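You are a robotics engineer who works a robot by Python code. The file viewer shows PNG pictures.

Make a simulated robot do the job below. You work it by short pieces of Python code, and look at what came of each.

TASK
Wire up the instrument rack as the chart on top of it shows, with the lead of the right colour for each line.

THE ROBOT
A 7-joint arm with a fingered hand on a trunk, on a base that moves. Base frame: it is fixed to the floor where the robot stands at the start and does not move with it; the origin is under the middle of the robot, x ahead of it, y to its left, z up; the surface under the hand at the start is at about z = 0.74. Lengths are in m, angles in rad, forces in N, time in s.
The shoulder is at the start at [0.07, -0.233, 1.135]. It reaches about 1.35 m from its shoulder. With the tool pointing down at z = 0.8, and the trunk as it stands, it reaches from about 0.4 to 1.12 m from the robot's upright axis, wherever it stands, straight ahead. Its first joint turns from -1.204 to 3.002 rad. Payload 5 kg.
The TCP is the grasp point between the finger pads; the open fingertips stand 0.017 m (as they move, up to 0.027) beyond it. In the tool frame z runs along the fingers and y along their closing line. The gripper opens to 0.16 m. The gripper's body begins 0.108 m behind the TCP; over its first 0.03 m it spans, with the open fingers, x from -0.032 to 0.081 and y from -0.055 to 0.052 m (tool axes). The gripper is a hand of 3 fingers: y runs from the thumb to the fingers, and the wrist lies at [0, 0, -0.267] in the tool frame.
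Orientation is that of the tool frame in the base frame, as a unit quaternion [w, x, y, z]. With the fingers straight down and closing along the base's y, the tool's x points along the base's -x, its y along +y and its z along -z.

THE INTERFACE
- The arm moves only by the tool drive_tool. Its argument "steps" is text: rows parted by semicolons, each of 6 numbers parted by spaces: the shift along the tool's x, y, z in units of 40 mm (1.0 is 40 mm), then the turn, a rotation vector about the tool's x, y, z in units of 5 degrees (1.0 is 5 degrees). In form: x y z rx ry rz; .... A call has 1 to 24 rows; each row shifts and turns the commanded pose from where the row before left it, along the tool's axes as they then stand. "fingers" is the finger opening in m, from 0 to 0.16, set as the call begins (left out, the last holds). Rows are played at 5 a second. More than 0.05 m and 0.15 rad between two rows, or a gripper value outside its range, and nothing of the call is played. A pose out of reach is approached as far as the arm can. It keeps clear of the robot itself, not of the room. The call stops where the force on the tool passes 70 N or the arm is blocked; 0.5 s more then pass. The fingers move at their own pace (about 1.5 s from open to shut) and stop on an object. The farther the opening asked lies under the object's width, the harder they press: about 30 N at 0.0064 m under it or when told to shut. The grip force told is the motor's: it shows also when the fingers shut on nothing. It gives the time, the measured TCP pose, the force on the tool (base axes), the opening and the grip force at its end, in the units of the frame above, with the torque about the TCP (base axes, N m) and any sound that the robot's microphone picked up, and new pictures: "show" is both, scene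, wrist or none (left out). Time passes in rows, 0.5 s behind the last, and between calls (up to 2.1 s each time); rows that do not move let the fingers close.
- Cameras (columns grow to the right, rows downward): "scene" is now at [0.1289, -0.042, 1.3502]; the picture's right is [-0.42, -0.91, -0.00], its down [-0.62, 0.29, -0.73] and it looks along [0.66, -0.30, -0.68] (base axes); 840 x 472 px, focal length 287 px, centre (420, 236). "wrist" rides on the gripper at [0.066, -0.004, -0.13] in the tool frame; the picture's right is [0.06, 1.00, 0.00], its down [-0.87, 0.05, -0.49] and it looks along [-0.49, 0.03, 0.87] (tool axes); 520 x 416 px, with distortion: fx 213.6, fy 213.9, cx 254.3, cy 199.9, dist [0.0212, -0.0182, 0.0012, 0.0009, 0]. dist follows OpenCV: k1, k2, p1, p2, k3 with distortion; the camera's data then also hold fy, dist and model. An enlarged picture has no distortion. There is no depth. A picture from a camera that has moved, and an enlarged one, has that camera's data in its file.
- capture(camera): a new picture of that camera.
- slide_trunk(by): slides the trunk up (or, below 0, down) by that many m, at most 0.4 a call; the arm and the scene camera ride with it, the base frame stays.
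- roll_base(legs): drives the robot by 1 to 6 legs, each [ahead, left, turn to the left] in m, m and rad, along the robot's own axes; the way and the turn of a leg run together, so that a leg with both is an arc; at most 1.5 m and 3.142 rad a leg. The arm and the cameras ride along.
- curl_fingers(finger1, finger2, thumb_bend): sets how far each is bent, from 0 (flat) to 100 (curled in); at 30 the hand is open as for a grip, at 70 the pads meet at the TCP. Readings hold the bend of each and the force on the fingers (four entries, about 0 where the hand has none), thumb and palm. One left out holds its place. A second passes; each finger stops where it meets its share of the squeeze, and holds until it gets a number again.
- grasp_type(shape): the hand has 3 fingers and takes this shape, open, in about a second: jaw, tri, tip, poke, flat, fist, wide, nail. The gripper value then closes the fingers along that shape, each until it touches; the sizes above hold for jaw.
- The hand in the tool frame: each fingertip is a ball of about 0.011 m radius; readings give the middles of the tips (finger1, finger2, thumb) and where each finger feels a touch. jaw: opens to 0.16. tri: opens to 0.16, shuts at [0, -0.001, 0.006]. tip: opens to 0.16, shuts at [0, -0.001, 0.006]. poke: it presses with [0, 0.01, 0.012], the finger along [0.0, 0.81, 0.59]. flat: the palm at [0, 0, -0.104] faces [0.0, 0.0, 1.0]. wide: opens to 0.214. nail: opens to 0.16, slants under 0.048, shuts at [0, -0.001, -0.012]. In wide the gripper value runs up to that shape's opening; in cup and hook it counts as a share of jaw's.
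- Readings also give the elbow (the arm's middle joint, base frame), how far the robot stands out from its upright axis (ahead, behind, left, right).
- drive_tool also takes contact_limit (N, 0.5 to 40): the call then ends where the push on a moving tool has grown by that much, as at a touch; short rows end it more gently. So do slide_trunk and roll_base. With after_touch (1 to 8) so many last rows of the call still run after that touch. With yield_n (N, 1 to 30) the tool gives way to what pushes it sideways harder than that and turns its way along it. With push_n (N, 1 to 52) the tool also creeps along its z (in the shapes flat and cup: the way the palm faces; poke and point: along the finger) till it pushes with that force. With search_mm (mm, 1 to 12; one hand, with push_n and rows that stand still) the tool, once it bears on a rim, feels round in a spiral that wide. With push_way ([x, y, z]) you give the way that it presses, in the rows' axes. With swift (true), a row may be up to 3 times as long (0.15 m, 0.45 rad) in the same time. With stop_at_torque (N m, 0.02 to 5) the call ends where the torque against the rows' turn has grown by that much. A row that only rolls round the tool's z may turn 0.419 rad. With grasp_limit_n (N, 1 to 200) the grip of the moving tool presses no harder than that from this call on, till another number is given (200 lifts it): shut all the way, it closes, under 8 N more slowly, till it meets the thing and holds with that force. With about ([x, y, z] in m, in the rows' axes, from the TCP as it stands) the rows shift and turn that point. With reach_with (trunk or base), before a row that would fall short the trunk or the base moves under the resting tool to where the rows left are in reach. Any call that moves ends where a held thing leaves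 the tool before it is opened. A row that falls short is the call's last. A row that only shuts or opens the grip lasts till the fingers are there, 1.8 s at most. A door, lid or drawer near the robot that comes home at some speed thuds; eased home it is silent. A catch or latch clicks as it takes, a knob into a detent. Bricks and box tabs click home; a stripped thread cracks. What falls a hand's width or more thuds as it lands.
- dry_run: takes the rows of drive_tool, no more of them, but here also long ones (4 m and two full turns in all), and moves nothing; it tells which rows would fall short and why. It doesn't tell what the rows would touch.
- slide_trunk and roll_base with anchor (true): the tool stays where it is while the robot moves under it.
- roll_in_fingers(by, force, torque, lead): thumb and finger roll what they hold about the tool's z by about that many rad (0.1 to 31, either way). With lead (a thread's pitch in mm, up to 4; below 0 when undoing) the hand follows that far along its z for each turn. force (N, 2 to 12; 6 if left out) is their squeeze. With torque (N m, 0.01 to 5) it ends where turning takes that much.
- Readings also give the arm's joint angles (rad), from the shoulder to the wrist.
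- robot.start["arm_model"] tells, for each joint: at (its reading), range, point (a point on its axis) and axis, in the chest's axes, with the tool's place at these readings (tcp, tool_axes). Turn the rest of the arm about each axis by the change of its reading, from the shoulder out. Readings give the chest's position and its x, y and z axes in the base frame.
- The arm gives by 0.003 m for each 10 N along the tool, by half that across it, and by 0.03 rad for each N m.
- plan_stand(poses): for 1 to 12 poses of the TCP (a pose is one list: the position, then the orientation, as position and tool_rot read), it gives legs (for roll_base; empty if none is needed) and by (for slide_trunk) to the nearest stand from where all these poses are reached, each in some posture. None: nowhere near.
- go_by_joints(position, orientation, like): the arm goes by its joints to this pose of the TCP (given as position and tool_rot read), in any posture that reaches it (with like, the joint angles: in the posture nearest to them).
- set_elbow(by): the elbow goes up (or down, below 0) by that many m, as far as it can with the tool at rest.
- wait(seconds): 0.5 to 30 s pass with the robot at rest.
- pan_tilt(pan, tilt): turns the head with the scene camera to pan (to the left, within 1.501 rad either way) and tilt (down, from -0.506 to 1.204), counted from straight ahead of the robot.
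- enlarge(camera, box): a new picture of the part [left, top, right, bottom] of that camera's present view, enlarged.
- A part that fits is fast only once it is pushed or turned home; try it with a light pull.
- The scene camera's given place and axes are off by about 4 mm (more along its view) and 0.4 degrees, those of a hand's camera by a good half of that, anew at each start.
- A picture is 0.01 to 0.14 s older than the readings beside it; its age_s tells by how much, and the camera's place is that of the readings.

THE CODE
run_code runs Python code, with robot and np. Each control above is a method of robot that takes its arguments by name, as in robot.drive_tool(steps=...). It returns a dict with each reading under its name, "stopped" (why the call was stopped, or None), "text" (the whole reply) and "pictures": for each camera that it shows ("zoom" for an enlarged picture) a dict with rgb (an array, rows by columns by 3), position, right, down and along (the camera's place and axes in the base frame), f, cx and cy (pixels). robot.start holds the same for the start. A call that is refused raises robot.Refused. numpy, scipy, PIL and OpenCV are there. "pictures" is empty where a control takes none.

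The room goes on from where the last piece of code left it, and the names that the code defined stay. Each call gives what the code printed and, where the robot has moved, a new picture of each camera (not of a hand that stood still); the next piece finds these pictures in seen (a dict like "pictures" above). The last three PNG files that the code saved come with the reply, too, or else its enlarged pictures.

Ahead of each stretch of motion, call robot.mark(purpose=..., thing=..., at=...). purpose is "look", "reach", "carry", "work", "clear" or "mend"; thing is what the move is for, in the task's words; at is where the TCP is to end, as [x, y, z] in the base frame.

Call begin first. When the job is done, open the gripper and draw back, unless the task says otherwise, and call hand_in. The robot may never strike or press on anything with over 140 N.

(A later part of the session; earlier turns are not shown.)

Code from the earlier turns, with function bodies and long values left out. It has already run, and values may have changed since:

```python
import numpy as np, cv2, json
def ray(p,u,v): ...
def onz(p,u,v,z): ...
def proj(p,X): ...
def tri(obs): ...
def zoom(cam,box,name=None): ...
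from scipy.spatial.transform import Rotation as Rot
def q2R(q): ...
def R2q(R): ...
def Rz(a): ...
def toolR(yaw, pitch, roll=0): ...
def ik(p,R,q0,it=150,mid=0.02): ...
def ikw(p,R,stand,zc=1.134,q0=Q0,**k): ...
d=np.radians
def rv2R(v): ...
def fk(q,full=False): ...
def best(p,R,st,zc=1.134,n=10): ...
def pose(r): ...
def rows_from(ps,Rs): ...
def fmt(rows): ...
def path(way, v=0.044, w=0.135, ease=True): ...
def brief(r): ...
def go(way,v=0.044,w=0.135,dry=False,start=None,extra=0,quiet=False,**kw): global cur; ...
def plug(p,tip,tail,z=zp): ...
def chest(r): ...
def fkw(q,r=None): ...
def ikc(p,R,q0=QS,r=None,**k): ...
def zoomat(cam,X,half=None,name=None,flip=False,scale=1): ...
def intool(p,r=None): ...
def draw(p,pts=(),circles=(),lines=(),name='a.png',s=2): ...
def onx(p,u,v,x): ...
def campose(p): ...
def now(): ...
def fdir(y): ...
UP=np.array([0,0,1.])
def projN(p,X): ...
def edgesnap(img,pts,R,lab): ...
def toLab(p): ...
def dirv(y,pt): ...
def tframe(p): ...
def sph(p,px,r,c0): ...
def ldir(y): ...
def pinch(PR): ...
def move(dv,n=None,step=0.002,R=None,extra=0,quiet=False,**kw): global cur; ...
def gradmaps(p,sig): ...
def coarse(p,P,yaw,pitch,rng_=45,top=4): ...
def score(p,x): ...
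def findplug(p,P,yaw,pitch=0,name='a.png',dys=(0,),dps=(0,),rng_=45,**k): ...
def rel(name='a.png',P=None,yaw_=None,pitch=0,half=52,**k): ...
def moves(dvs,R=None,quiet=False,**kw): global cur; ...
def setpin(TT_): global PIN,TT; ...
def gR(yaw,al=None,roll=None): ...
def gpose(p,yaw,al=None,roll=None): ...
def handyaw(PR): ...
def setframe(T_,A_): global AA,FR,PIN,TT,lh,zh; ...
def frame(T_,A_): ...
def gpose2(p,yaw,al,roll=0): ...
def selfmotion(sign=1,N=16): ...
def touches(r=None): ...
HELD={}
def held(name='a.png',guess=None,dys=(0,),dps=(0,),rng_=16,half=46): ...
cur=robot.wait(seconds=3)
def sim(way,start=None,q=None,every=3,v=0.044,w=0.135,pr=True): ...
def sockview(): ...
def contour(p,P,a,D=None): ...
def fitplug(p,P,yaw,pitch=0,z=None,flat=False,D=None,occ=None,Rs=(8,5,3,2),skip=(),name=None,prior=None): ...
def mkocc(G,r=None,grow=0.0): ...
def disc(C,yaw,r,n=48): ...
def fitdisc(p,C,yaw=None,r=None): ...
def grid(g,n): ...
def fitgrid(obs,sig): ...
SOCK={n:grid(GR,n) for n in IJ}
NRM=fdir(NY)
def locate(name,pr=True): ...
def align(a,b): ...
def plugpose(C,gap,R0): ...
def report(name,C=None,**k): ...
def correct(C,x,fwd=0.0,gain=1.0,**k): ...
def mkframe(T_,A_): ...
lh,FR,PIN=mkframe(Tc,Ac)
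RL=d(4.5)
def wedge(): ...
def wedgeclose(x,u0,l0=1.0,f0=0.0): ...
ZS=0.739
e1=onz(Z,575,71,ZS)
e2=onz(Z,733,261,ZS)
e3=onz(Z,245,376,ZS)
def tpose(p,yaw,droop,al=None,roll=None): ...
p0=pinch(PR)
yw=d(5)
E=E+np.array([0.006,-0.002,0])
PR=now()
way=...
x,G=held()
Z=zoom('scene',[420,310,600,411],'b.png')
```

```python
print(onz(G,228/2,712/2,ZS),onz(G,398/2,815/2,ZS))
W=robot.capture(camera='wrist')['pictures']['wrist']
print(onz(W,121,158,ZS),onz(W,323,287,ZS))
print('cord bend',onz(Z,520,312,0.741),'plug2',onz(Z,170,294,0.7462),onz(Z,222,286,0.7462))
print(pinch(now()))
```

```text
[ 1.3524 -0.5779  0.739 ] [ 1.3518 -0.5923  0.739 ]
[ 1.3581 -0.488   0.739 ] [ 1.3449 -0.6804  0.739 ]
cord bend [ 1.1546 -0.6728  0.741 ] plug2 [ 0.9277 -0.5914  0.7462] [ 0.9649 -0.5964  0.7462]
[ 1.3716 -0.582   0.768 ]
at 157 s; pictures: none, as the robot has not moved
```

```python
E=np.array([1.3525,-0.583,ZS]);yw=d(12)
tg=tpose(E+fdir(yw)*0.057-UP*0.008,yw,d(38),roll=RL+d(20))
go([tg],start=now(),v=0.015,w=0.09,extra=1)
if not cur['stopped'] and max(map(abs,cur['contact_force']))<2.5:
    moves([0*UP]*6,fingers=0.045)
Z=zoom('scene',[420,310,600,411],'b.png')
G=zoomat('wrist',pinch(now())-UP*0.02,half=85,name='a.png',scale=2)
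```

```text
t 158.6 stop None p [ 1.4107 -0.5705  0.74  ] F [-1.2, -0.6, 0.2] T [0.0, 0.0, -0.03] w 0.002 ff 3.4
  q [0.586, 0.106, 0.99, 1.522, 1.183, -0.965, 0.571] tips [[0.0152, 0.009, 0.0045], [-0.0154, 0.0126, 0.0074], [-0.0001, -0.0132, 0.0051]] bend [71.0, 68.0, 70.0] fforce [0.1, 3.3, 0.1, 0.0, 3.3, 0.1]
   ['touch: [-, [-0.0132, 0.0052, 0.0074], [-0.007, -0.0062, 0.007]]', "joints allow a turn about the tool's z of: [3.665, -6.283]"]
  err [-0.0009 -0.0006  0.0001] [-0.17 -0.08  0.2 ]
t 161.0 stop None p [ 1.4109 -0.5704  0.74  ] F [-0.4, -0.6, 0.1] T [0.0, -0.01, 0.01] w 0.0443 ff 0.0
  q [0.586, 0.106, 0.99, 1.522, 1.183, -0.965, 0.571] tips [[0.0148, 0.0333, 0.0059], [-0.0154, 0.033, 0.0058], [-0.0003, -0.0356, 0.0048]] bend [59.0, 59.0, 59.0] fforce [0.0, 0.0, 0.0, 0.0, 0.0, 0.0]
   ['mean force: [-0.29, 0.05, -0.02]', "joints allow a turn about the tool's z of: [3.665, -6.283]", 'heard: thud, thud']
at 161 s; pictures: scene, wrist, b.png, a.png
```

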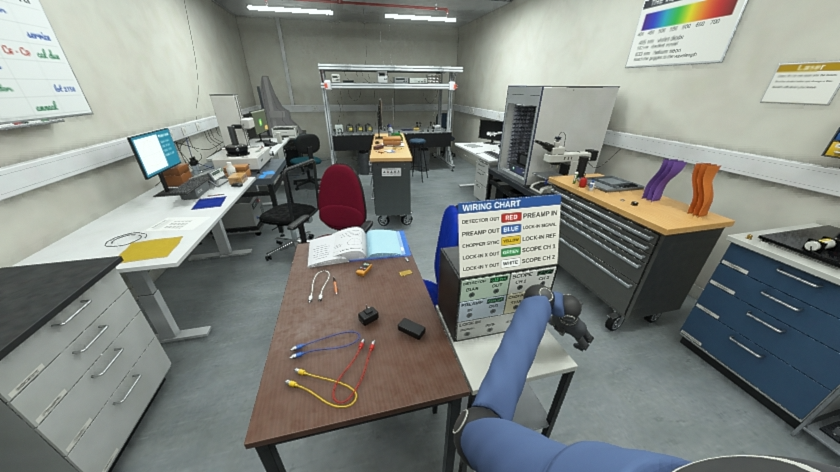

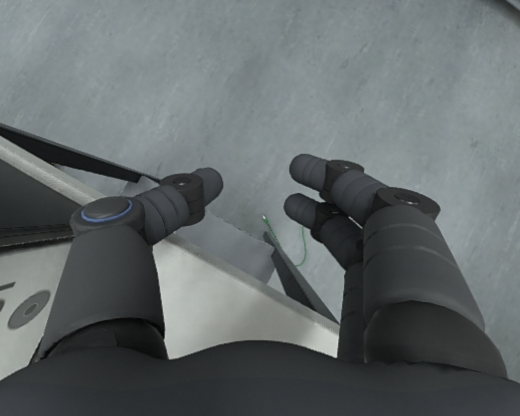

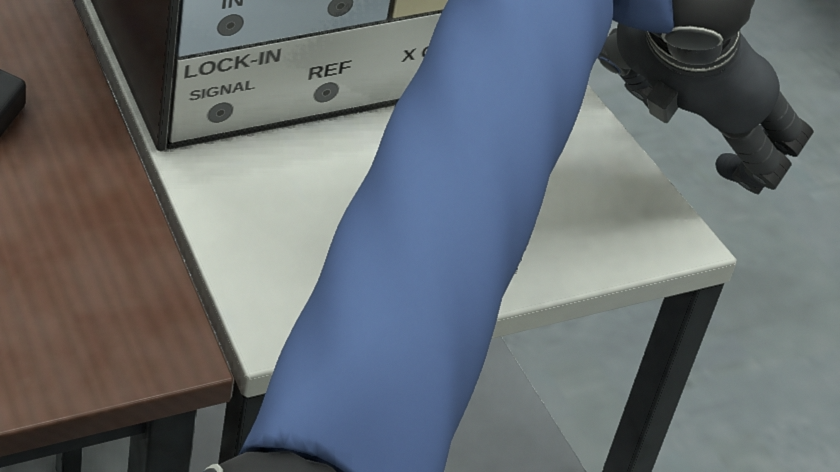

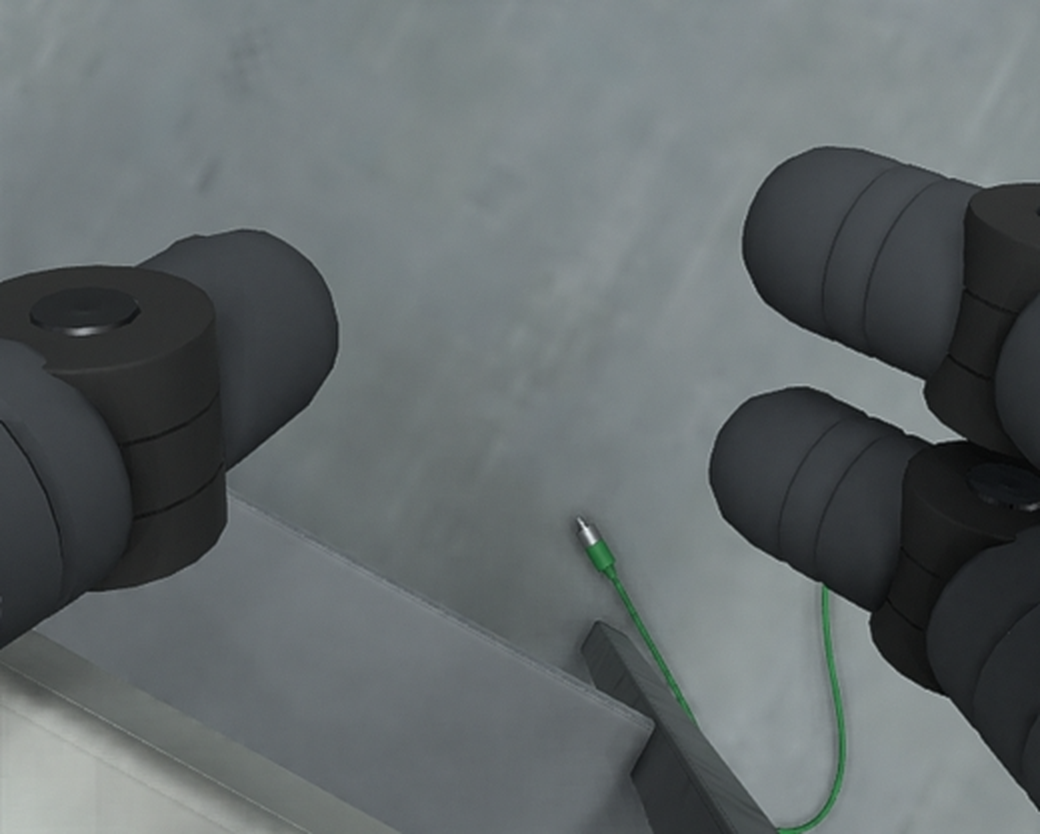

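```python
for uv in [(583,523),(609,570),(692,718),(826,587),(842,760),(800,829)]:
    print(uv,onz(G,uv[0]/2,uv[1]/2,0.0062).round(3))
print('leg foot',onz(G,598/2,622/2,0).round(3),onz(G,581/2,648/2,0).round(3))
print(cur['text'])
```

```text
(583, 523) [ 1.401 -0.623  0.006]
(609, 570) [ 1.38  -0.652  0.006]
(692, 718) [ 1.314 -0.743  0.006]
(826, 587) [ 1.431 -0.789  0.006]
(842, 760) [ 1.331 -0.845  0.006]
(800, 829) [ 1.278 -0.838  0.006]
leg foot [ 1.345 -0.66   0.   ] [ 1.324 -0.657  0.   ]
time: 161.0
position: [1.4109, -0.5704, 0.74]
tool_rot: [-0.064, 0.944, 0.179, 0.272]
contact_force: [-0.4, -0.6, 0.1]
mean force: [-0.29, 0.05, -0.02]
wrist_torque: [0.0, -0.01, 0.01]
width: 0.0443
finger_force: 0.0
shape: tip
bend: [59.0, 59.0, 59.0]
finger forces: [0.0, 0.0, 0.0, 0.0, 0.0, 0.0]
fingertips: [[0.0148, 0.0333, 0.0059], [-0.0154, 0.033, 0.0058], [-0.0003, -0.0356, 0.0048]]
joint angles: [0.586, 0.106, 0.99, 1.522, 1.183, -0.965, 0.571]
elbow: [0.8697, -0.8551, 0.8847]
joints allow a turn about the tool's z of: [3.665, -6.283]
trunk travel left (down, up): [-0.726, 0.214]
robot x, y, heading: [0.6085, -1.2893, 1.721]
stands out: [0.683, 0.28, 0.28, 0.94]
chest position: [0.6142, -1.284, 1.3353]
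chest axes: [[-0.1481, 0.989, -0.0037], [-0.989, -0.148, 0.0045], [0.0039, 0.0043, 1.0]]
head pan, tilt: [-0.45, 0.482]
heard: thud, thud
at 161 s; pictures: none, as the robot has not moved
```

```python
PR=now();yB=d(38)
way=[tpose([1.43,-0.63,0.775],d(20),d(20),roll=RL+d(10)),gpose([1.41,-0.81,0.75],yB)]
q1=sim(way,start=PR,every=2)
for dz in (0.45,0.55,0.62):
    print('trunk down',dz)
    q2=sim([gpose([1.46,-0.775,0.012+dz],yB)],start=way[-1],q=q1,every=99)
pp,RR=gpose([1.46,-0.775,0.012],yB)
print(robot.plan_stand(poses=[list(pp)+list(R2q(RR))])['text'])
go(way,start=PR,dry=True)
```

```text
2 tcp [ 1.42 -0.59  0.77] q [ 0.5   0.07  0.97  1.63  1.04 -0.94  0.57] elbow [ 0.86 -0.89  0.86] wrist [ 1.26 -0.66  0.97] 
4 tcp [ 1.43 -0.64  0.78] q [ 0.36 -0.    0.99  1.78  0.74 -0.9   0.65] elbow [ 0.83 -0.96  0.82] wrist [ 1.24 -0.72  0.95] 
6 tcp [ 1.42 -0.71  0.78] q [ 0.18 -0.11  1.13  1.93  0.22 -0.82  0.89] elbow [ 0.78 -1.07  0.79] wrist [ 1.22 -0.83  0.91] 
8 tcp [ 1.41 -0.79  0.76] q [ 0.01 -0.19  1.24  1.99 -0.15 -0.64  1.1 ] elbow [ 0.76 -1.18  0.78] wrist [ 1.21 -0.94  0.87] 
9 tcp [ 1.41 -0.81  0.76] q [-0.03 -0.2   1.26  1.99 -0.2  -0.59  1.13] elbow [ 0.76 -1.2   0.78] wrist [ 1.21 -0.96  0.85] 
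trunk down 0.45
8 tcp [ 1.46 -0.77  0.47] q [ 0.02 -0.03  1.25  1.26 -0.16 -0.04  1.02] elbow [ 0.84 -1.16  0.77] wrist [ 1.26 -0.92  0.57] 
trunk down 0.55
6 tcp [ 1.46 -0.77  0.57] q [ 0.01 -0.09  1.25  1.52 -0.16 -0.24  1.05] elbow [ 0.81 -1.17  0.77] wrist [ 1.26 -0.92  0.67] 
trunk down 0.62
5 tcp [ 1.46 -0.77  0.64] q [ 0.01 -0.11  1.25  1.67 -0.17 -0.37  1.07] elbow [ 0.8  -1.17  0.77] wrist [ 1.26 -0.92  0.74] 
legs: []
by: -0.6
9 rows: every row is in reach
fingertips at the last pose, as now bent (base frame): [[1.432, -0.819, 0.783], [1.432, -0.835, 0.758], [1.386, -0.785, 0.743]]
at 161 s; pictures: scene, wrist
```

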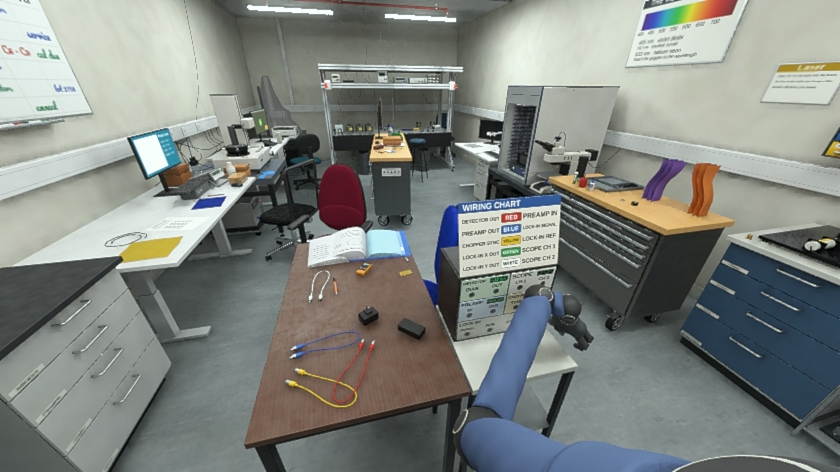

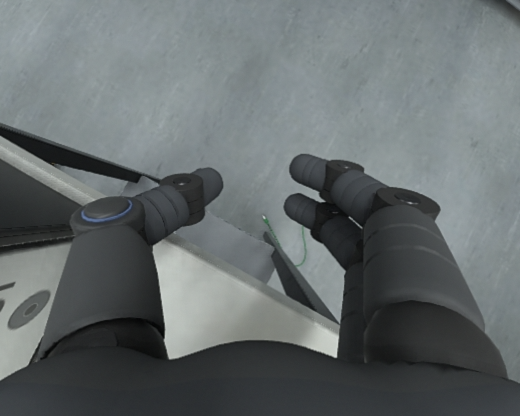

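```python
def smot(q,sign=1,N=16,dz=0,every=2):
    c,B=chest(cur);q=np.array(q);pT,RT=fk(q);nprev=None;out=[]
    for k in range(N):
        pp,RR,ps,ax=fk(q,True);J=np.vstack([np.cross(ax,pp-ps).T,ax.T]);n=np.linalg.svd(J)[2][-1]
        if nprev is None:
            if (fk(q+0.01*n,True)[2][3][2]-ps[3][2])*sign<0:n=-n
        elif n@nprev<0:n=-n
        nprev=n;e=c+B@ps[3];out.append(q.copy())
        if k%every==0:print(k,q.round(2),(e-UP*dz).round(2),'r %.2f'%np.linalg.norm(e[:2]-c[:2]))
        q,_,_=ik(pT,RT,q+0.15*n,it=20,mid=0)
    return out
for dz in (0.55,0.62):
    q2=sim([gpose([1.46,-0.775,0.012+dz],yB)],start=way[-1],q=q1,pr=False)
    print(dz);o=smot(q2,1,22,dz)
print('at hover');o=smot(q1,1,22)
```

```text
0.55
0 [ 0.01 -0.09  1.25  1.52 -0.16 -0.24  1.05] [ 0.81 -1.17  0.22] r 0.23
2 [ 0.14 -0.12  1.44  1.51 -0.29 -0.27  0.91] [ 0.79 -1.11  0.23] r 0.25
4 [ 0.27 -0.13  1.63  1.5  -0.42 -0.31  0.76] [ 0.77 -1.04  0.24] r 0.29
6 [ 0.4  -0.11  1.82  1.5  -0.53 -0.36  0.62] [ 0.77 -0.98  0.26] r 0.34
8 [ 0.53 -0.07  2.    1.49 -0.64 -0.43  0.48] [ 0.78 -0.92  0.29] r 0.40
10 [ 0.65 -0.01  2.19  1.47 -0.74 -0.52  0.34] [ 0.81 -0.86  0.32] r 0.47
12 [ 0.76  0.08  2.36  1.46 -0.83 -0.61  0.19] [ 0.84 -0.81  0.36] r 0.52
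14 [ 0.86  0.18  2.54  1.45 -0.91 -0.72  0.04] [ 0.89 -0.78  0.4 ] r 0.58
16 [ 0.87  0.19  2.57  1.45 -0.92 -0.74  0.02] [ 0.9  -0.77  0.41] r 0.59
18 [ 0.87  0.19  2.57  1.45 -0.92 -0.74  0.02] [ 0.9  -0.77  0.41] r 0.59
20 [ 0.87  0.19  2.57  1.45 -0.92 -0.74  0.02] [ 0.9  -0.77  0.41] r 0.59
0.62
0 [ 0.01 -0.11  1.25  1.67 -0.17 -0.37  1.07] [ 0.8  -1.17  0.15] r 0.22
2 [ 0.15 -0.14  1.43  1.67 -0.3  -0.4   0.93] [ 0.78 -1.1   0.16] r 0.24
4 [ 0.29 -0.15  1.62  1.66 -0.42 -0.44  0.8 ] [ 0.76 -1.03  0.18] r 0.29
6 [ 0.44 -0.13  1.8   1.65 -0.54 -0.49  0.67] [ 0.76 -0.96  0.2 ] r 0.35
8 [ 0.58 -0.09  1.99  1.64 -0.65 -0.55  0.53] [ 0.77 -0.89  0.24] r 0.42
10 [ 0.71 -0.03  2.17  1.63 -0.75 -0.62  0.39] [ 0.79 -0.83  0.28] r 0.48
12 [ 0.84  0.06  2.34  1.62 -0.85 -0.71  0.25] [ 0.83 -0.78  0.32] r 0.55
14 [ 0.95  0.17  2.51  1.61 -0.93 -0.81  0.1 ] [ 0.88 -0.74  0.37] r 0.60
16 [ 0.98  0.21  2.57  1.61 -0.96 -0.85  0.04] [ 0.9  -0.73  0.39] r 0.62
18 [ 0.98  0.21  2.57  1.61 -0.96 -0.85  0.04] [ 0.9  -0.73  0.39] r 0.62
20 [ 0.98  0.21  2.57  1.61 -0.96 -0.85  0.04] [ 0.9  -0.73  0.39] r 0.62
at hover
0 [-0.03 -0.2   1.26  1.99 -0.2  -0.59  1.13] [ 0.76 -1.2   0.78] r 0.16
2 [ 0.13 -0.24  1.43  1.99 -0.34 -0.61  1.02] [ 0.72 -1.12  0.79] r 0.20
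4 [ 0.29 -0.25  1.62  1.98 -0.47 -0.64  0.92] [ 0.71 -1.04  0.8 ] r 0.26
6 [ 0.46 -0.23  1.8   1.98 -0.61 -0.67  0.81] [ 0.7  -0.96  0.83] r 0.33
8 [ 0.62 -0.19  1.98  1.97 -0.74 -0.72  0.71] [ 0.71 -0.89  0.87] r 0.41
10 [ 0.77 -0.12  2.15  1.96 -0.87 -0.78  0.6 ] [ 0.74 -0.82  0.92] r 0.48
12 [ 0.91 -0.02  2.32  1.95 -1.   -0.84  0.5 ] [ 0.78 -0.76  0.97] r 0.55
14 [ 1.03  0.1   2.48  1.94 -1.13 -0.92  0.39] [ 0.84 -0.71  1.02] r 0.61
16 [ 1.1   0.18  2.57  1.93 -1.21 -0.97  0.33] [ 0.88 -0.7   1.06] r 0.64
18 [ 1.1   0.18  2.57  1.93 -1.21 -0.97  0.33] [ 0.88 -0.7   1.06] r 0.64
20 [ 1.1   0.18  2.57  1.93 -1.21 -0.97  0.33] [ 0.88 -0.7   1.06] r 0.64
at 161 s; pictures: none, as the robot has not moved
```

```python
for dz in (0.55,0.62):
    q2=sim([gpose([1.46,-0.775,0.012+dz],yB)],start=way[-1],q=q1,pr=False)
    print(dz);o=smot(q2,-1,26,dz)
print('at hover');o=smot(q1,-1,26)
```

```text
0.55
0 [ 0.01 -0.09  1.25  1.52 -0.16 -0.24  1.05] [ 0.81 -1.17  0.22] r 0.23
2 [-0.11 -0.04  1.07  1.52 -0.03 -0.23  1.2 ] [ 0.85 -1.23  0.22] r 0.24
4 [-0.23  0.04  0.9   1.52  0.1  -0.23  1.34] [ 0.9  -1.28  0.23] r 0.28
6 [-0.33  0.13  0.72  1.51  0.24 -0.25  1.49] [ 0.95 -1.32  0.25] r 0.34
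8 [-0.41  0.24  0.56  1.51  0.37 -0.29  1.65] [ 1.01 -1.35  0.28] r 0.40
10 [-0.48  0.37  0.39  1.5   0.5  -0.35  1.8 ] [ 1.07 -1.36  0.31] r 0.47
12 [-0.53  0.5   0.23  1.49  0.62 -0.42  1.95] [ 1.14 -1.36  0.35] r 0.53
14 [-0.57  0.64  0.06  1.48  0.73 -0.5   2.1 ] [ 1.19 -1.34  0.39] r 0.58
16 [-0.57  0.78 -0.12  1.46  0.82 -0.59  2.24] [ 1.24 -1.31  0.43] r 0.63
18 [-0.54  0.91 -0.31  1.45  0.89 -0.69  2.38] [ 1.28 -1.27  0.46] r 0.67
20 [-0.48  1.02 -0.52  1.45  0.94 -0.79  2.51] [ 1.31 -1.23  0.5 ] r 0.70
22 [-0.37  1.1  -0.75  1.44  0.97 -0.87  2.63] [ 1.33 -1.19  0.52] r 0.72
24 [-0.24  1.17 -0.97  1.44  0.99 -0.95  2.74] [ 1.33 -1.15  0.54] r 0.73
0.62
0 [ 0.01 -0.11  1.25  1.67 -0.17 -0.37  1.07] [ 0.8  -1.17  0.15] r 0.22
2 [-0.13 -0.05  1.07  1.67 -0.04 -0.36  1.21] [ 0.84 -1.24  0.16] r 0.23
4 [-0.25  0.04  0.9   1.67  0.09 -0.37  1.35] [ 0.9  -1.29  0.17] r 0.28
6 [-0.37  0.14  0.74  1.67  0.23 -0.38  1.5 ] [ 0.96 -1.34  0.19] r 0.35
8 [-0.47  0.26  0.58  1.66  0.36 -0.42  1.64] [ 1.02 -1.37  0.22] r 0.42
10 [-0.55  0.4   0.43  1.66  0.49 -0.47  1.79] [ 1.09 -1.39  0.26] r 0.49
12 [-0.62  0.54  0.28  1.65  0.62 -0.53  1.94] [ 1.16 -1.38  0.31] r 0.56
14 [-0.66  0.7   0.12  1.64  0.73 -0.61  2.08] [ 1.22 -1.36  0.36] r 0.61
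16 [-0.69  0.85 -0.04  1.63  0.83 -0.69  2.23] [ 1.28 -1.33  0.4 ] r 0.66
18 [-0.67  1.   -0.22  1.62  0.91 -0.79  2.37] [ 1.32 -1.28  0.45] r 0.70
20 [-0.61  1.12 -0.42  1.61  0.97 -0.87  2.5 ] [ 1.34 -1.23  0.49] r 0.73
22 [-0.5   1.22 -0.65  1.6   1.01 -0.95  2.61] [ 1.35 -1.18  0.51] r 0.75
24 [-0.35  1.28 -0.88  1.6   1.03 -1.    2.69] [ 1.36 -1.15  0.53] r 0.76
at hover
0 [-0.03 -0.2   1.26  1.99 -0.2  -0.59  1.13] [ 0.76 -1.2   0.78] r 0.16
2 [-0.19 -0.13  1.08  1.99 -0.06 -0.58  1.24] [ 0.8  -1.28  0.78] r 0.19
4 [-0.33 -0.04  0.92  1.99  0.08 -0.58  1.35] [ 0.86 -1.34  0.8 ] r 0.25
6 [-0.46  0.08  0.77  1.99  0.23 -0.59  1.46] [ 0.93 -1.4   0.82] r 0.34
8 [-0.58  0.21  0.62  1.99  0.38 -0.62  1.58] [ 1.01 -1.43  0.86] r 0.42
10 [-0.68  0.36  0.49  1.98  0.53 -0.65  1.7 ] [ 1.09 -1.45  0.91] r 0.50
12 [-0.77  0.53  0.36  1.97  0.68 -0.7   1.82] [ 1.17 -1.45  0.97] r 0.58
14 [-0.85  0.7   0.24  1.96  0.83 -0.76  1.94] [ 1.24 -1.42  1.03] r 0.64
16 [-0.91  0.88  0.12  1.95  0.97 -0.83  2.05] [ 1.3  -1.37  1.09] r 0.69
18 [-0.94  1.05 -0.02  1.94  1.11 -0.91  2.16] [ 1.34 -1.31  1.14] r 0.73
20 [-0.93  1.22 -0.19  1.93  1.23 -0.99  2.26] [ 1.37 -1.24  1.19] r 0.76
22 [-0.83  1.34 -0.41  1.92  1.33 -1.05  2.34] [ 1.38 -1.19  1.21] r 0.77
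24 [-0.67  1.41 -0.63  1.92  1.38 -1.1   2.38] [ 1.38 -1.15  1.23] r 0.78
at 161 s; pictures: none, as the robot has not moved
```

```python
robot.mark(purpose='mend',thing='green lead on the floor',at=[1.41,-0.81,0.75])
cur=robot.pan_tilt(pan=-1.3,tilt=1.0)
S=cur['pictures']['scene']
Z=zoomat('scene',np.array([1.40,-0.76,0.006]),half=70,name='b.png')
```

```text
at 163 s; pictures: scene, wrist, b.png
```

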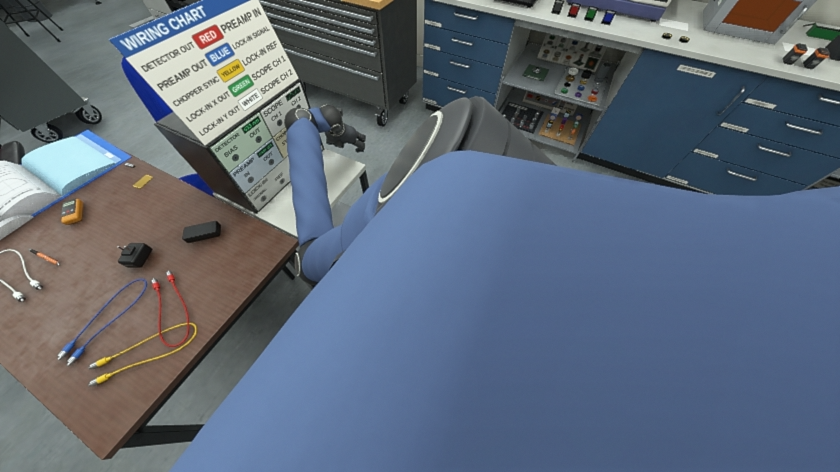

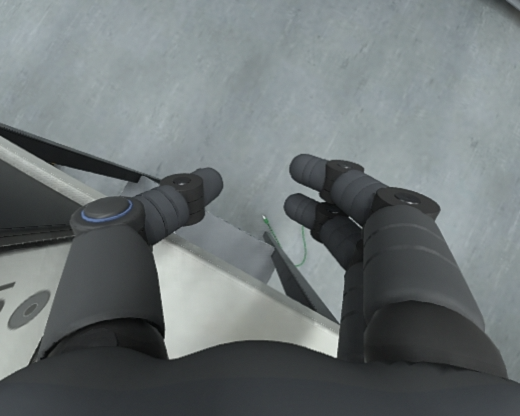

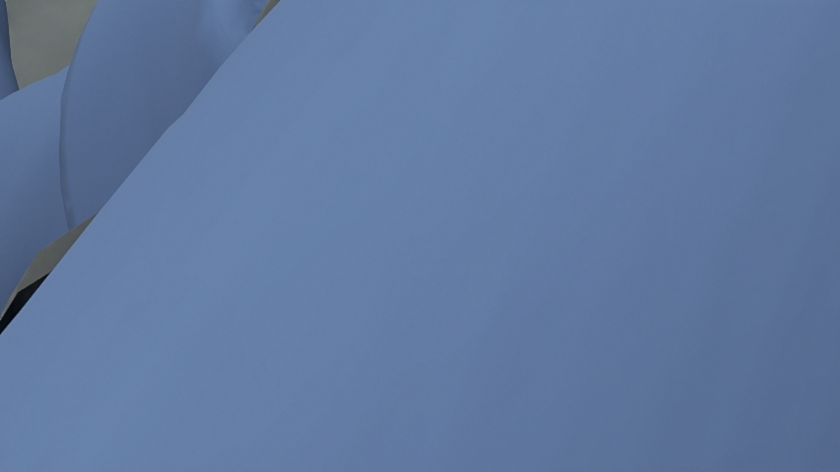

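```python
S0=robot.start['pictures']['scene']
pts=[(x_,y_,0) for x_ in (0.9,1.2,1.5) for y_ in (-0.9,-1.2,-1.5)]
im=draw(S0,pts=pts,name='a.png')
```

```text
at 163 s; pictures: a.png
```

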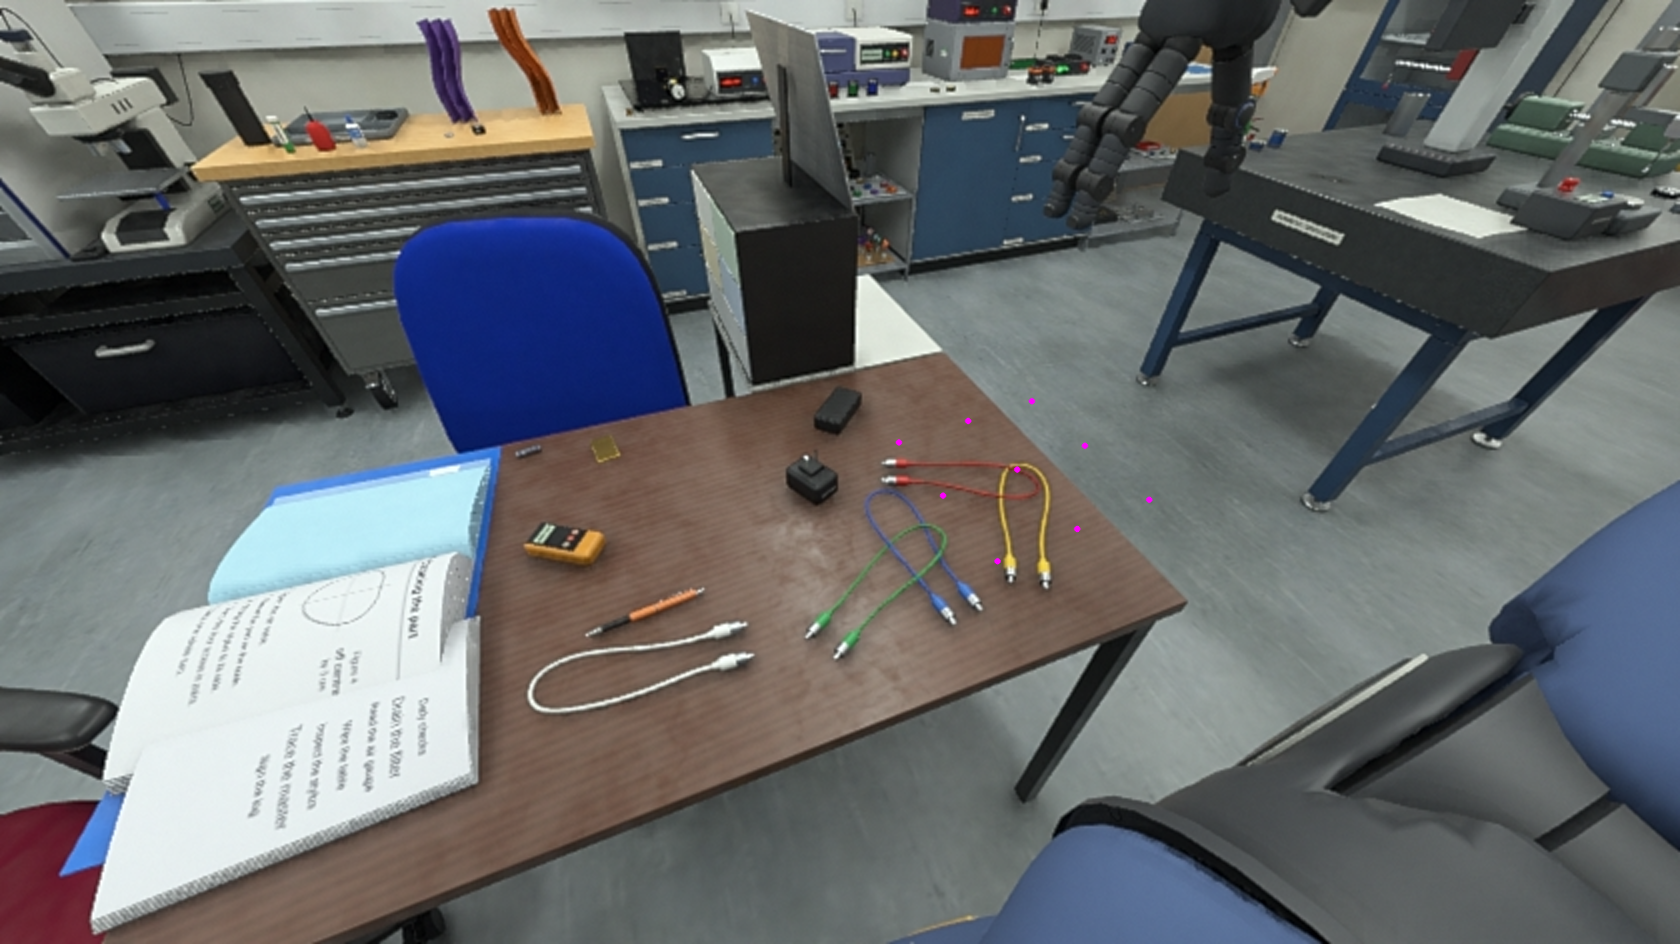

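```python
print(onz(S0,1315/2,503/2,0).round(2),onz(S0,1145/2,380/2,0).round(2))
hp=gpose([1.42,-0.815,0.79],yB)
qh,e1_,e2_=ikc(hp[0],hp[1],np.array([-0.66,0.33,0.51,1.98,0.5,-0.64,1.67]),it=40,mid=0);print(qh.round(2),e1_,e2_)
q0=np.array(cur['joint angles'])
for t in np.linspace(0,1,11):
    p,R,js=fkw(q0+(qh-q0)*t);tips=[p+R@np.array(v) for v in([-.015,.033,.006],[0,-.036,.005],[0,-.06,-.03],[-.02,-.04,-.12])]
    print('%.1f'%t,p.round(3),'f2',tips[0].round(3),'th',tips[1].round(3),'kn',tips[2].round(3),'elb',js[3].round(2),'wr',js[5].round(2))
```

```text
[ 0.66 -1.97  0.  ] [ 1.41 -2.02  0.  ]
[-0.7   0.35  0.57  2.04  0.46 -0.71  1.71] 3.7542048427020704e-08 3.0262958639921037e-07
0.0 [ 1.409 -0.573  0.746] f2 [ 1.413 -0.606  0.733] th [ 1.398 -0.538  0.743] kn [ 1.372 -0.523  0.773] elb [ 0.87 -0.85  0.88] wr [ 1.28 -0.63  0.97]
0.1 [ 1.453 -0.628  0.749] f2 [ 1.457 -0.662  0.737] th [ 1.444 -0.593  0.743] kn [ 1.415 -0.576  0.769] elb [ 0.89 -0.91  0.85] wr [ 1.29 -0.67  0.96]
0.2 [ 1.488 -0.674  0.761] f2 [ 1.492 -0.709  0.75 ] th [ 1.48  -0.64   0.752] kn [ 1.448 -0.622  0.774] elb [ 0.91 -0.97  0.82] wr [ 1.3  -0.71  0.95]
0.3 [ 1.512 -0.712  0.777] f2 [ 1.519 -0.747  0.768] th [ 1.505 -0.677  0.767] kn [ 1.471 -0.659  0.784] elb [ 0.94 -1.03  0.8 ] wr [ 1.3  -0.75  0.94]
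0.4 [ 1.527 -0.739  0.795] f2 [ 1.536 -0.774  0.788] th [ 1.52  -0.705  0.784] kn [ 1.483 -0.689  0.796] elb [ 0.96 -1.1   0.79] wr [ 1.3  -0.78  0.93]
0.5 [ 1.532 -0.759  0.811] f2 [ 1.543 -0.793  0.805] th [ 1.524 -0.725  0.799] kn [ 1.485 -0.711  0.808] elb [ 0.98 -1.16  0.79] wr [ 1.3  -0.81  0.93]
0.6 [ 1.526 -0.772  0.823] f2 [ 1.541 -0.805  0.819] th [ 1.517 -0.739  0.81 ] kn [ 1.477 -0.727  0.815] elb [ 1.   -1.23  0.8 ] wr [ 1.29 -0.84  0.92]
0.7 [ 1.511 -0.781  0.829] f2 [ 1.529 -0.813  0.826] th [ 1.5   -0.749  0.814] kn [ 1.458 -0.741  0.817] elb [ 1.03 -1.29  0.82] wr [ 1.28 -0.87  0.92]
0.8 [ 1.487 -0.788  0.826] f2 [ 1.508 -0.819  0.824] th [ 1.473 -0.759  0.811] kn [ 1.431 -0.755  0.813] elb [ 1.05 -1.35  0.84] wr [ 1.26 -0.9   0.91]
0.9 [ 1.455 -0.799  0.816] f2 [ 1.479 -0.826  0.815] th [ 1.438 -0.771  0.8  ] kn [ 1.395 -0.771  0.801] elb [ 1.07 -1.41  0.88] wr [ 1.24 -0.93  0.9 ]
1.0 [ 1.416 -0.814  0.798] f2 [ 1.442 -0.839  0.797] th [ 1.395 -0.789  0.782] kn [ 1.353 -0.794  0.784] elb [ 1.09 -1.46  0.92] wr [ 1.22 -0.96  0.89]
at 163 s; pictures: none, as the robot has not moved
```

```python
hp=gpose([1.42,-0.83,0.75],yB)
qh,_,_=ikc(hp[0],hp[1],qh,it=40,mid=0)
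robot.mark(purpose='mend',thing='green lead on the floor',at=[1.46,-0.78,0.015])
cur=robot.go_by_joints(position=list(hp[0]),orientation=list(R2q(hp[1])),like=list(qh));brief(cur);print(cur['elbow'])
if not cur['stopped']:
    cur=robot.slide_trunk(by=-0.4);brief(cur);print(cur['elbow'])
```

```text
t 169.3 stop None p [ 1.4153 -0.8287  0.7592] F [0.2, 0.5, 0.4] T [0.03, -0.01, 0.01] w 0.0444 ff 0.0
  q [-0.67, 0.283, 0.578, 1.993, 0.44, -0.618, 1.674] tips [[0.0148, 0.0333, 0.0059], [-0.0154, 0.033, 0.0058], [-0.0003, -0.0356, 0.0048]] bend [59.0, 59.0, 59.0] fforce [0.1, 0.0, 0.0, 0.0, 0.0, 0.0]
[1.0463, -1.4669, 0.898]
t 174.6 stop None p [ 1.4155 -0.83    0.3586] F [0.0, -0.7, -0.6] T [0.0, 0.0, 0.0] w 0.0444 ff 0.1
  q [-0.672, 0.286, 0.574, 1.984, 0.442, -0.613, 1.679] tips [[0.0148, 0.0333, 0.0059], [-0.0154, 0.033, 0.0058], [-0.0003, -0.0356, 0.0048]] bend [59.0, 59.0, 59.0] fforce [0.0, 0.0, 0.1, 0.0, 0.0, 0.1]
[1.0505, -1.4601, 0.5037]
at 175 s; pictures: scene, wrist
```

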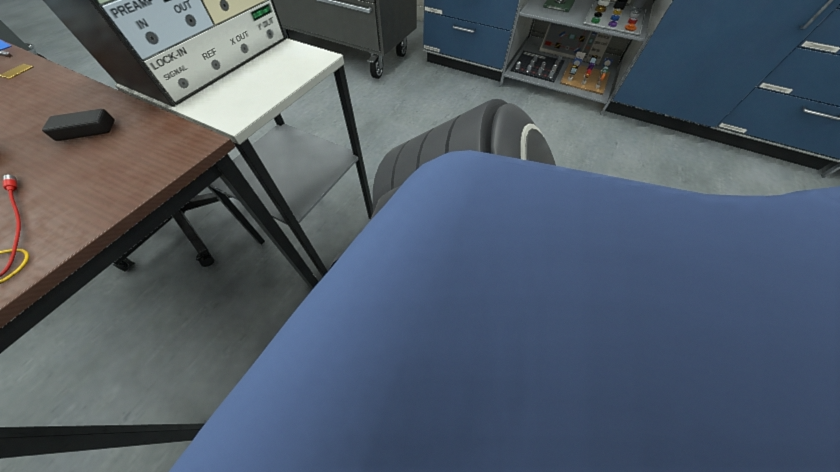

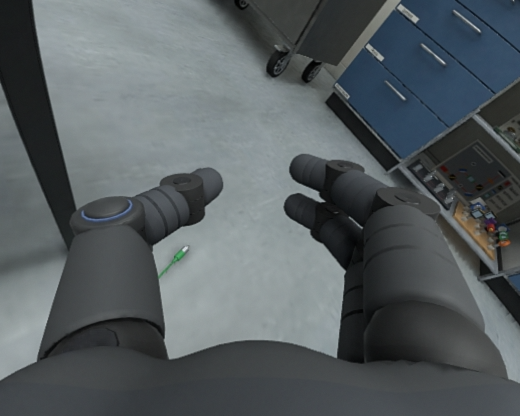

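```python
W=robot.capture(camera='wrist')['pictures']['wrist']
a_=onz(W,187,248,0.007);b_=onz(W,161,276,0.004);print(a_,b_,np.degrees(np.arctan2(*(a_-b_)[[1,0]])))
G=zoomat('wrist',a_-(a_-b_)*0.25,half=44)
x,q=findplug(G,a_,np.arctan2(*(a_-b_)[[1,0]]),0,flat=True,z=0.0072,dys=(-6,0,6),rng_=25);print(x,np.degrees(x[3]),q)
```

```text
[ 1.4966 -0.765   0.007 ] [ 1.4268 -0.7888  0.004 ] 18.80390232986294
[ 1.4947 -0.7654  0.0072  0.2958 -0.    ] 16.949660278231356 (4.14, 0.23, 160)
at 175 s; pictures: a.png
```

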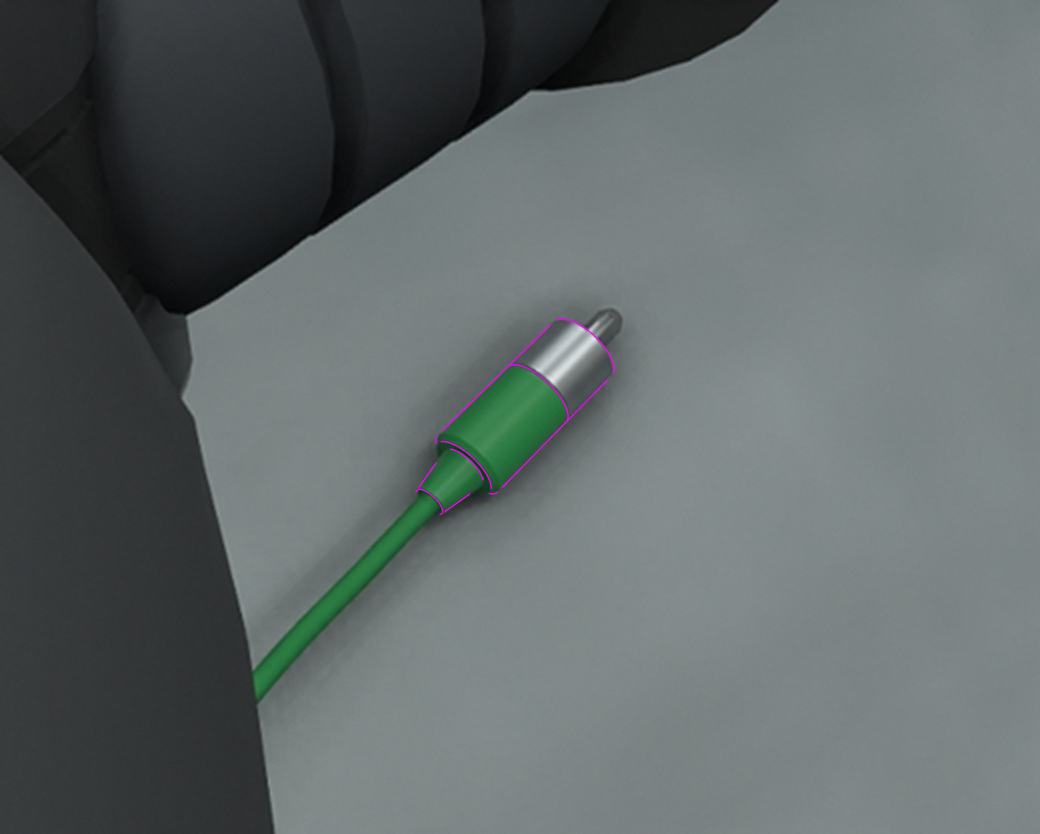

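```python
cur=robot.slide_trunk(by=-0.17);brief(cur);print(cur['elbow'])
y=x[3];P=x[:3].copy();tgt=P-0.0225*fdir(y)+0.001*ldir(y)
way=[gpose(tgt-0.035*fdir(y)+UP*0.03,y)]
PR=now();sim(way,start=PR,every=2);go(way,start=PR,dry=True)
sim([gpose(tgt+UP*0.005,y)],start=way[-1],q=sim(way,start=PR,pr=False))
```

```text
t 177.2 stop None p [ 1.4153 -0.8286  0.1892] F [0.1, 1.0, 0.4] T [-0.03, -0.01, 0.02] w 0.0444 ff 0.1
  q [-0.672, 0.29, 0.574, 1.984, 0.442, -0.614, 1.681] tips [[0.0148, 0.0333, 0.0059], [-0.0154, 0.033, 0.0058], [-0.0003, -0.0356, 0.0048]] bend [59.0, 59.0, 59.0] fforce [0.1, 0.1, 0.0, 0.0, 0.0, 0.0]
[1.0491, -1.4637, 0.3322]
2 tcp [ 1.42 -0.81  0.13] q [-0.51  0.26  0.51  1.84  0.62 -0.6   1.56] elbow [ 1.02 -1.4   0.28] wrist [ 1.21 -0.93  0.23] 
4 tcp [ 1.43 -0.78  0.06] q [-0.32  0.23  0.45  1.61  0.82 -0.54  1.47] elbow [ 0.99 -1.3   0.24] wrist [ 1.2  -0.86  0.16] 
5 tcp [ 1.44 -0.78  0.05] q [-0.27  0.22  0.45  1.55  0.86 -0.52  1.47] elbow [ 0.98 -1.28  0.24] wrist [ 1.2  -0.85  0.14] 
5 rows: every row is in reach
fingertips at the last pose, as now bent (base frame): [[1.458, -0.796, 0.069], [1.453, -0.812, 0.044], [1.427, -0.749, 0.028]]
1 tcp [ 1.47 -0.77  0.02] q [-0.24  0.26  0.46  1.44  0.8  -0.49  1.54] elbow [ 1.   -1.26  0.24] wrist [ 1.23 -0.84  0.12]
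at 177 s; pictures: scene, wrist
```

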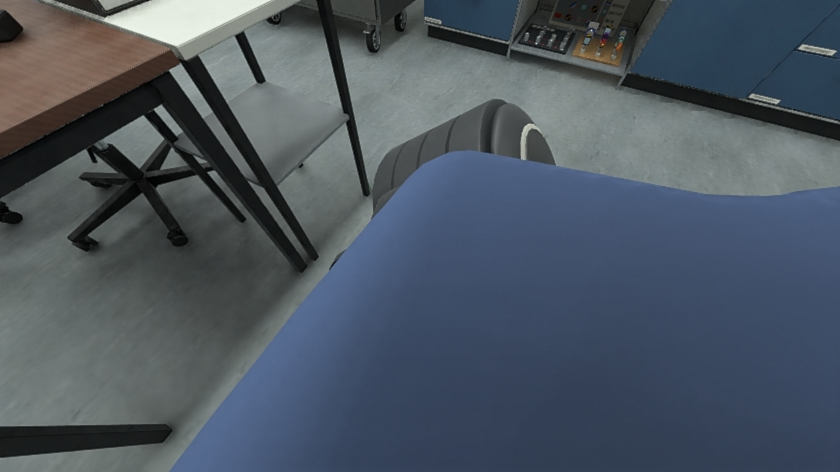

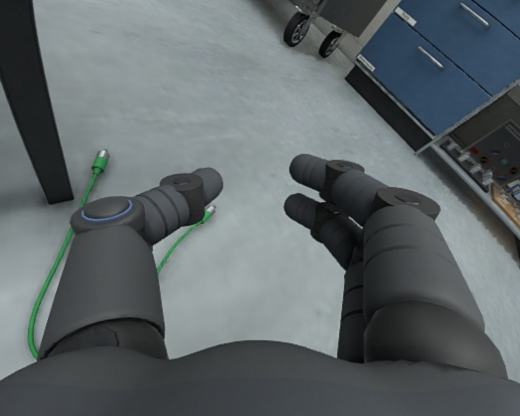

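```python
go(way,start=PR,fingers=0.013,extra=1);print(cur['elbow'])
x,G=rel(P=P,yaw_=y,flat=True,occ=mkocc(zoomat('wrist',P,half=52)))
```

```text
t 179.5 stop None p [ 1.4376 -0.7779  0.0447] F [-0.3, -1.2, 0.1] T [0.02, -0.01, 0.0] w 0.0118 ff 0.1
  q [-0.274, 0.22, 0.45, 1.569, 0.867, -0.527, 1.449] tips [[0.0153, 0.0168, 0.0058], [-0.0145, 0.0173, 0.0071], [-0.0002, -0.0177, 0.0048]] bend [67.0, 67.0, 67.0] fforce [0.0, 0.1, 0.1, 0.0, 0.1, 0.0]
   ["joints allow a turn about the tool's z of: [0.175, -6.283]"]
  err [ 0.0018  0.0006 -0.001 ] [-0.42 -0.1   0.21]
[0.983, -1.281, 0.2322]
plug front [ 1.4953 -0.7665  0.0053] yaw,pitch [17.  0.] fit (3.51, 0.01, 109) | pinch rel front f,l,u mm [-56.7   2.5  29.6] hand yaw 17.0
at 180 s; pictures: scene, wrist, a.png
```

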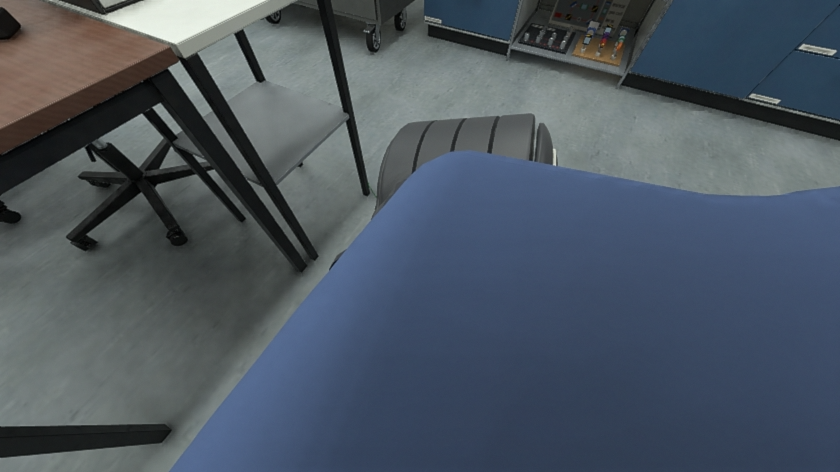

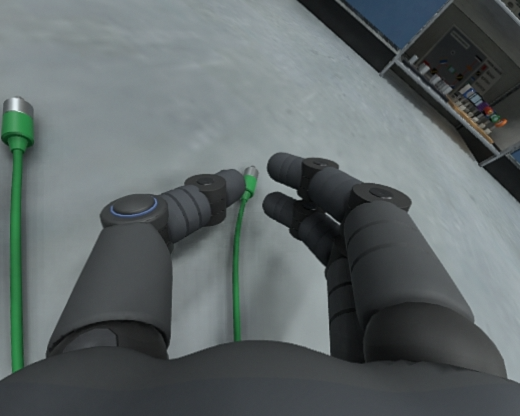

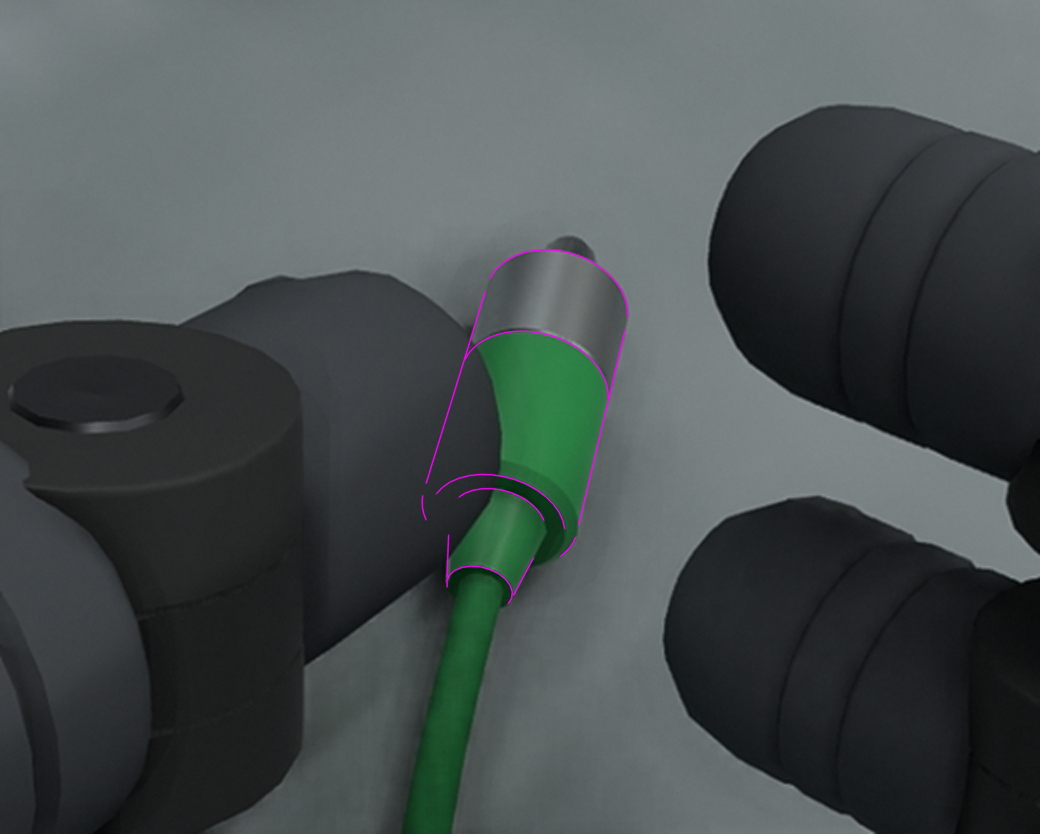

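```python
def wedgepick(x,s=0.0235):
    y=x[3];P=x[:3].copy();tgt=P-s*fdir(y)+0.0008*ldir(y)
    go([gpose(tgt-0.010*fdir(y)+UP*0.019,y),gpose(tgt+UP*0.0098,y)],start=now(),v=0.02,extra=1,quiet=True)
    x,G=rel(P=P,yaw_=y,flat=True,occ=mkocc(zoomat('wrist',P,half=52)))
    v=pinch(campose(G))-x[:3];f,l,u=v@fdir(y)*1e3,v@ldir(y)*1e3,v[2]*1e3
    if not(7<u<14 and abs(l-1)<3 and abs(f+s*1e3)<4):print('off');return x,G
    dv=-UP*max(u-9,0)*1e-3+ldir(y)*(1.0-l)*1e-3+fdir(y)*(-s-f*1e-3)
    if np.linalg.norm(dv)>0.0012:move(dv,n=1,quiet=True)
    move(-UP*0.006,step=0.0015,contact_limit=3,quiet=True);print(cur['stopped'],cur['contact_force'])
    moves([-UP*.0012,-UP*.001,0*UP,0*UP,0*UP],fingers=0,grasp_limit_n=2)
    return rel(P=x[:3],yaw_=x[3],occ=mkocc(G))
x,G=wedgepick(x)
```

```text
plug front [ 1.4941 -0.7682  0.0071] yaw,pitch [17.  0.] fit (3.6, 0.02, 127) | pinch rel front f,l,u mm [-22.9  -1.2  10.5] hand yaw 16.9
stopped in row 4: the force on the tool changed by as much as was asked; the commanded pose now lies on the row's line, as far along as the tool got [0.2, 0.2, 1.0]
t 183.4 stop None p [ 1.4671 -0.771   0.0191] F [-1.0, 0.2, 3.2] T [-0.03, -0.02, 0.01] w 0.0038 ff 1.8
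  q [-0.25, 0.25, 0.469, 1.468, 0.805, -0.494, 1.524] tips [[0.0146, 0.0097, 0.0064], [-0.0153, 0.0134, 0.0075], [-0.0001, -0.014, 0.005]] bend [70.0, 68.0, 68.0] fforce [0.1, 3.5, 0.0, 0.0, 2.8, 0.0]
   ['mean force: [-0.48, 0.23, 1.96]', 'touch: [-, [-0.0157, 0.0078, 0.0123], [-0.0073, -0.008, 0.0057]]', "joints allow a turn about the tool's z of: [0.175, -6.283]"]
plug front [ 1.4943 -0.7656  0.0069] yaw,pitch [17.5 -0.1] fit (3.05, 0.2, 81) | pinch rel front f,l,u mm [-24.6   0.6   4.8] hand yaw 16.9
at 183 s; pictures: scene, wrist, a.png
```

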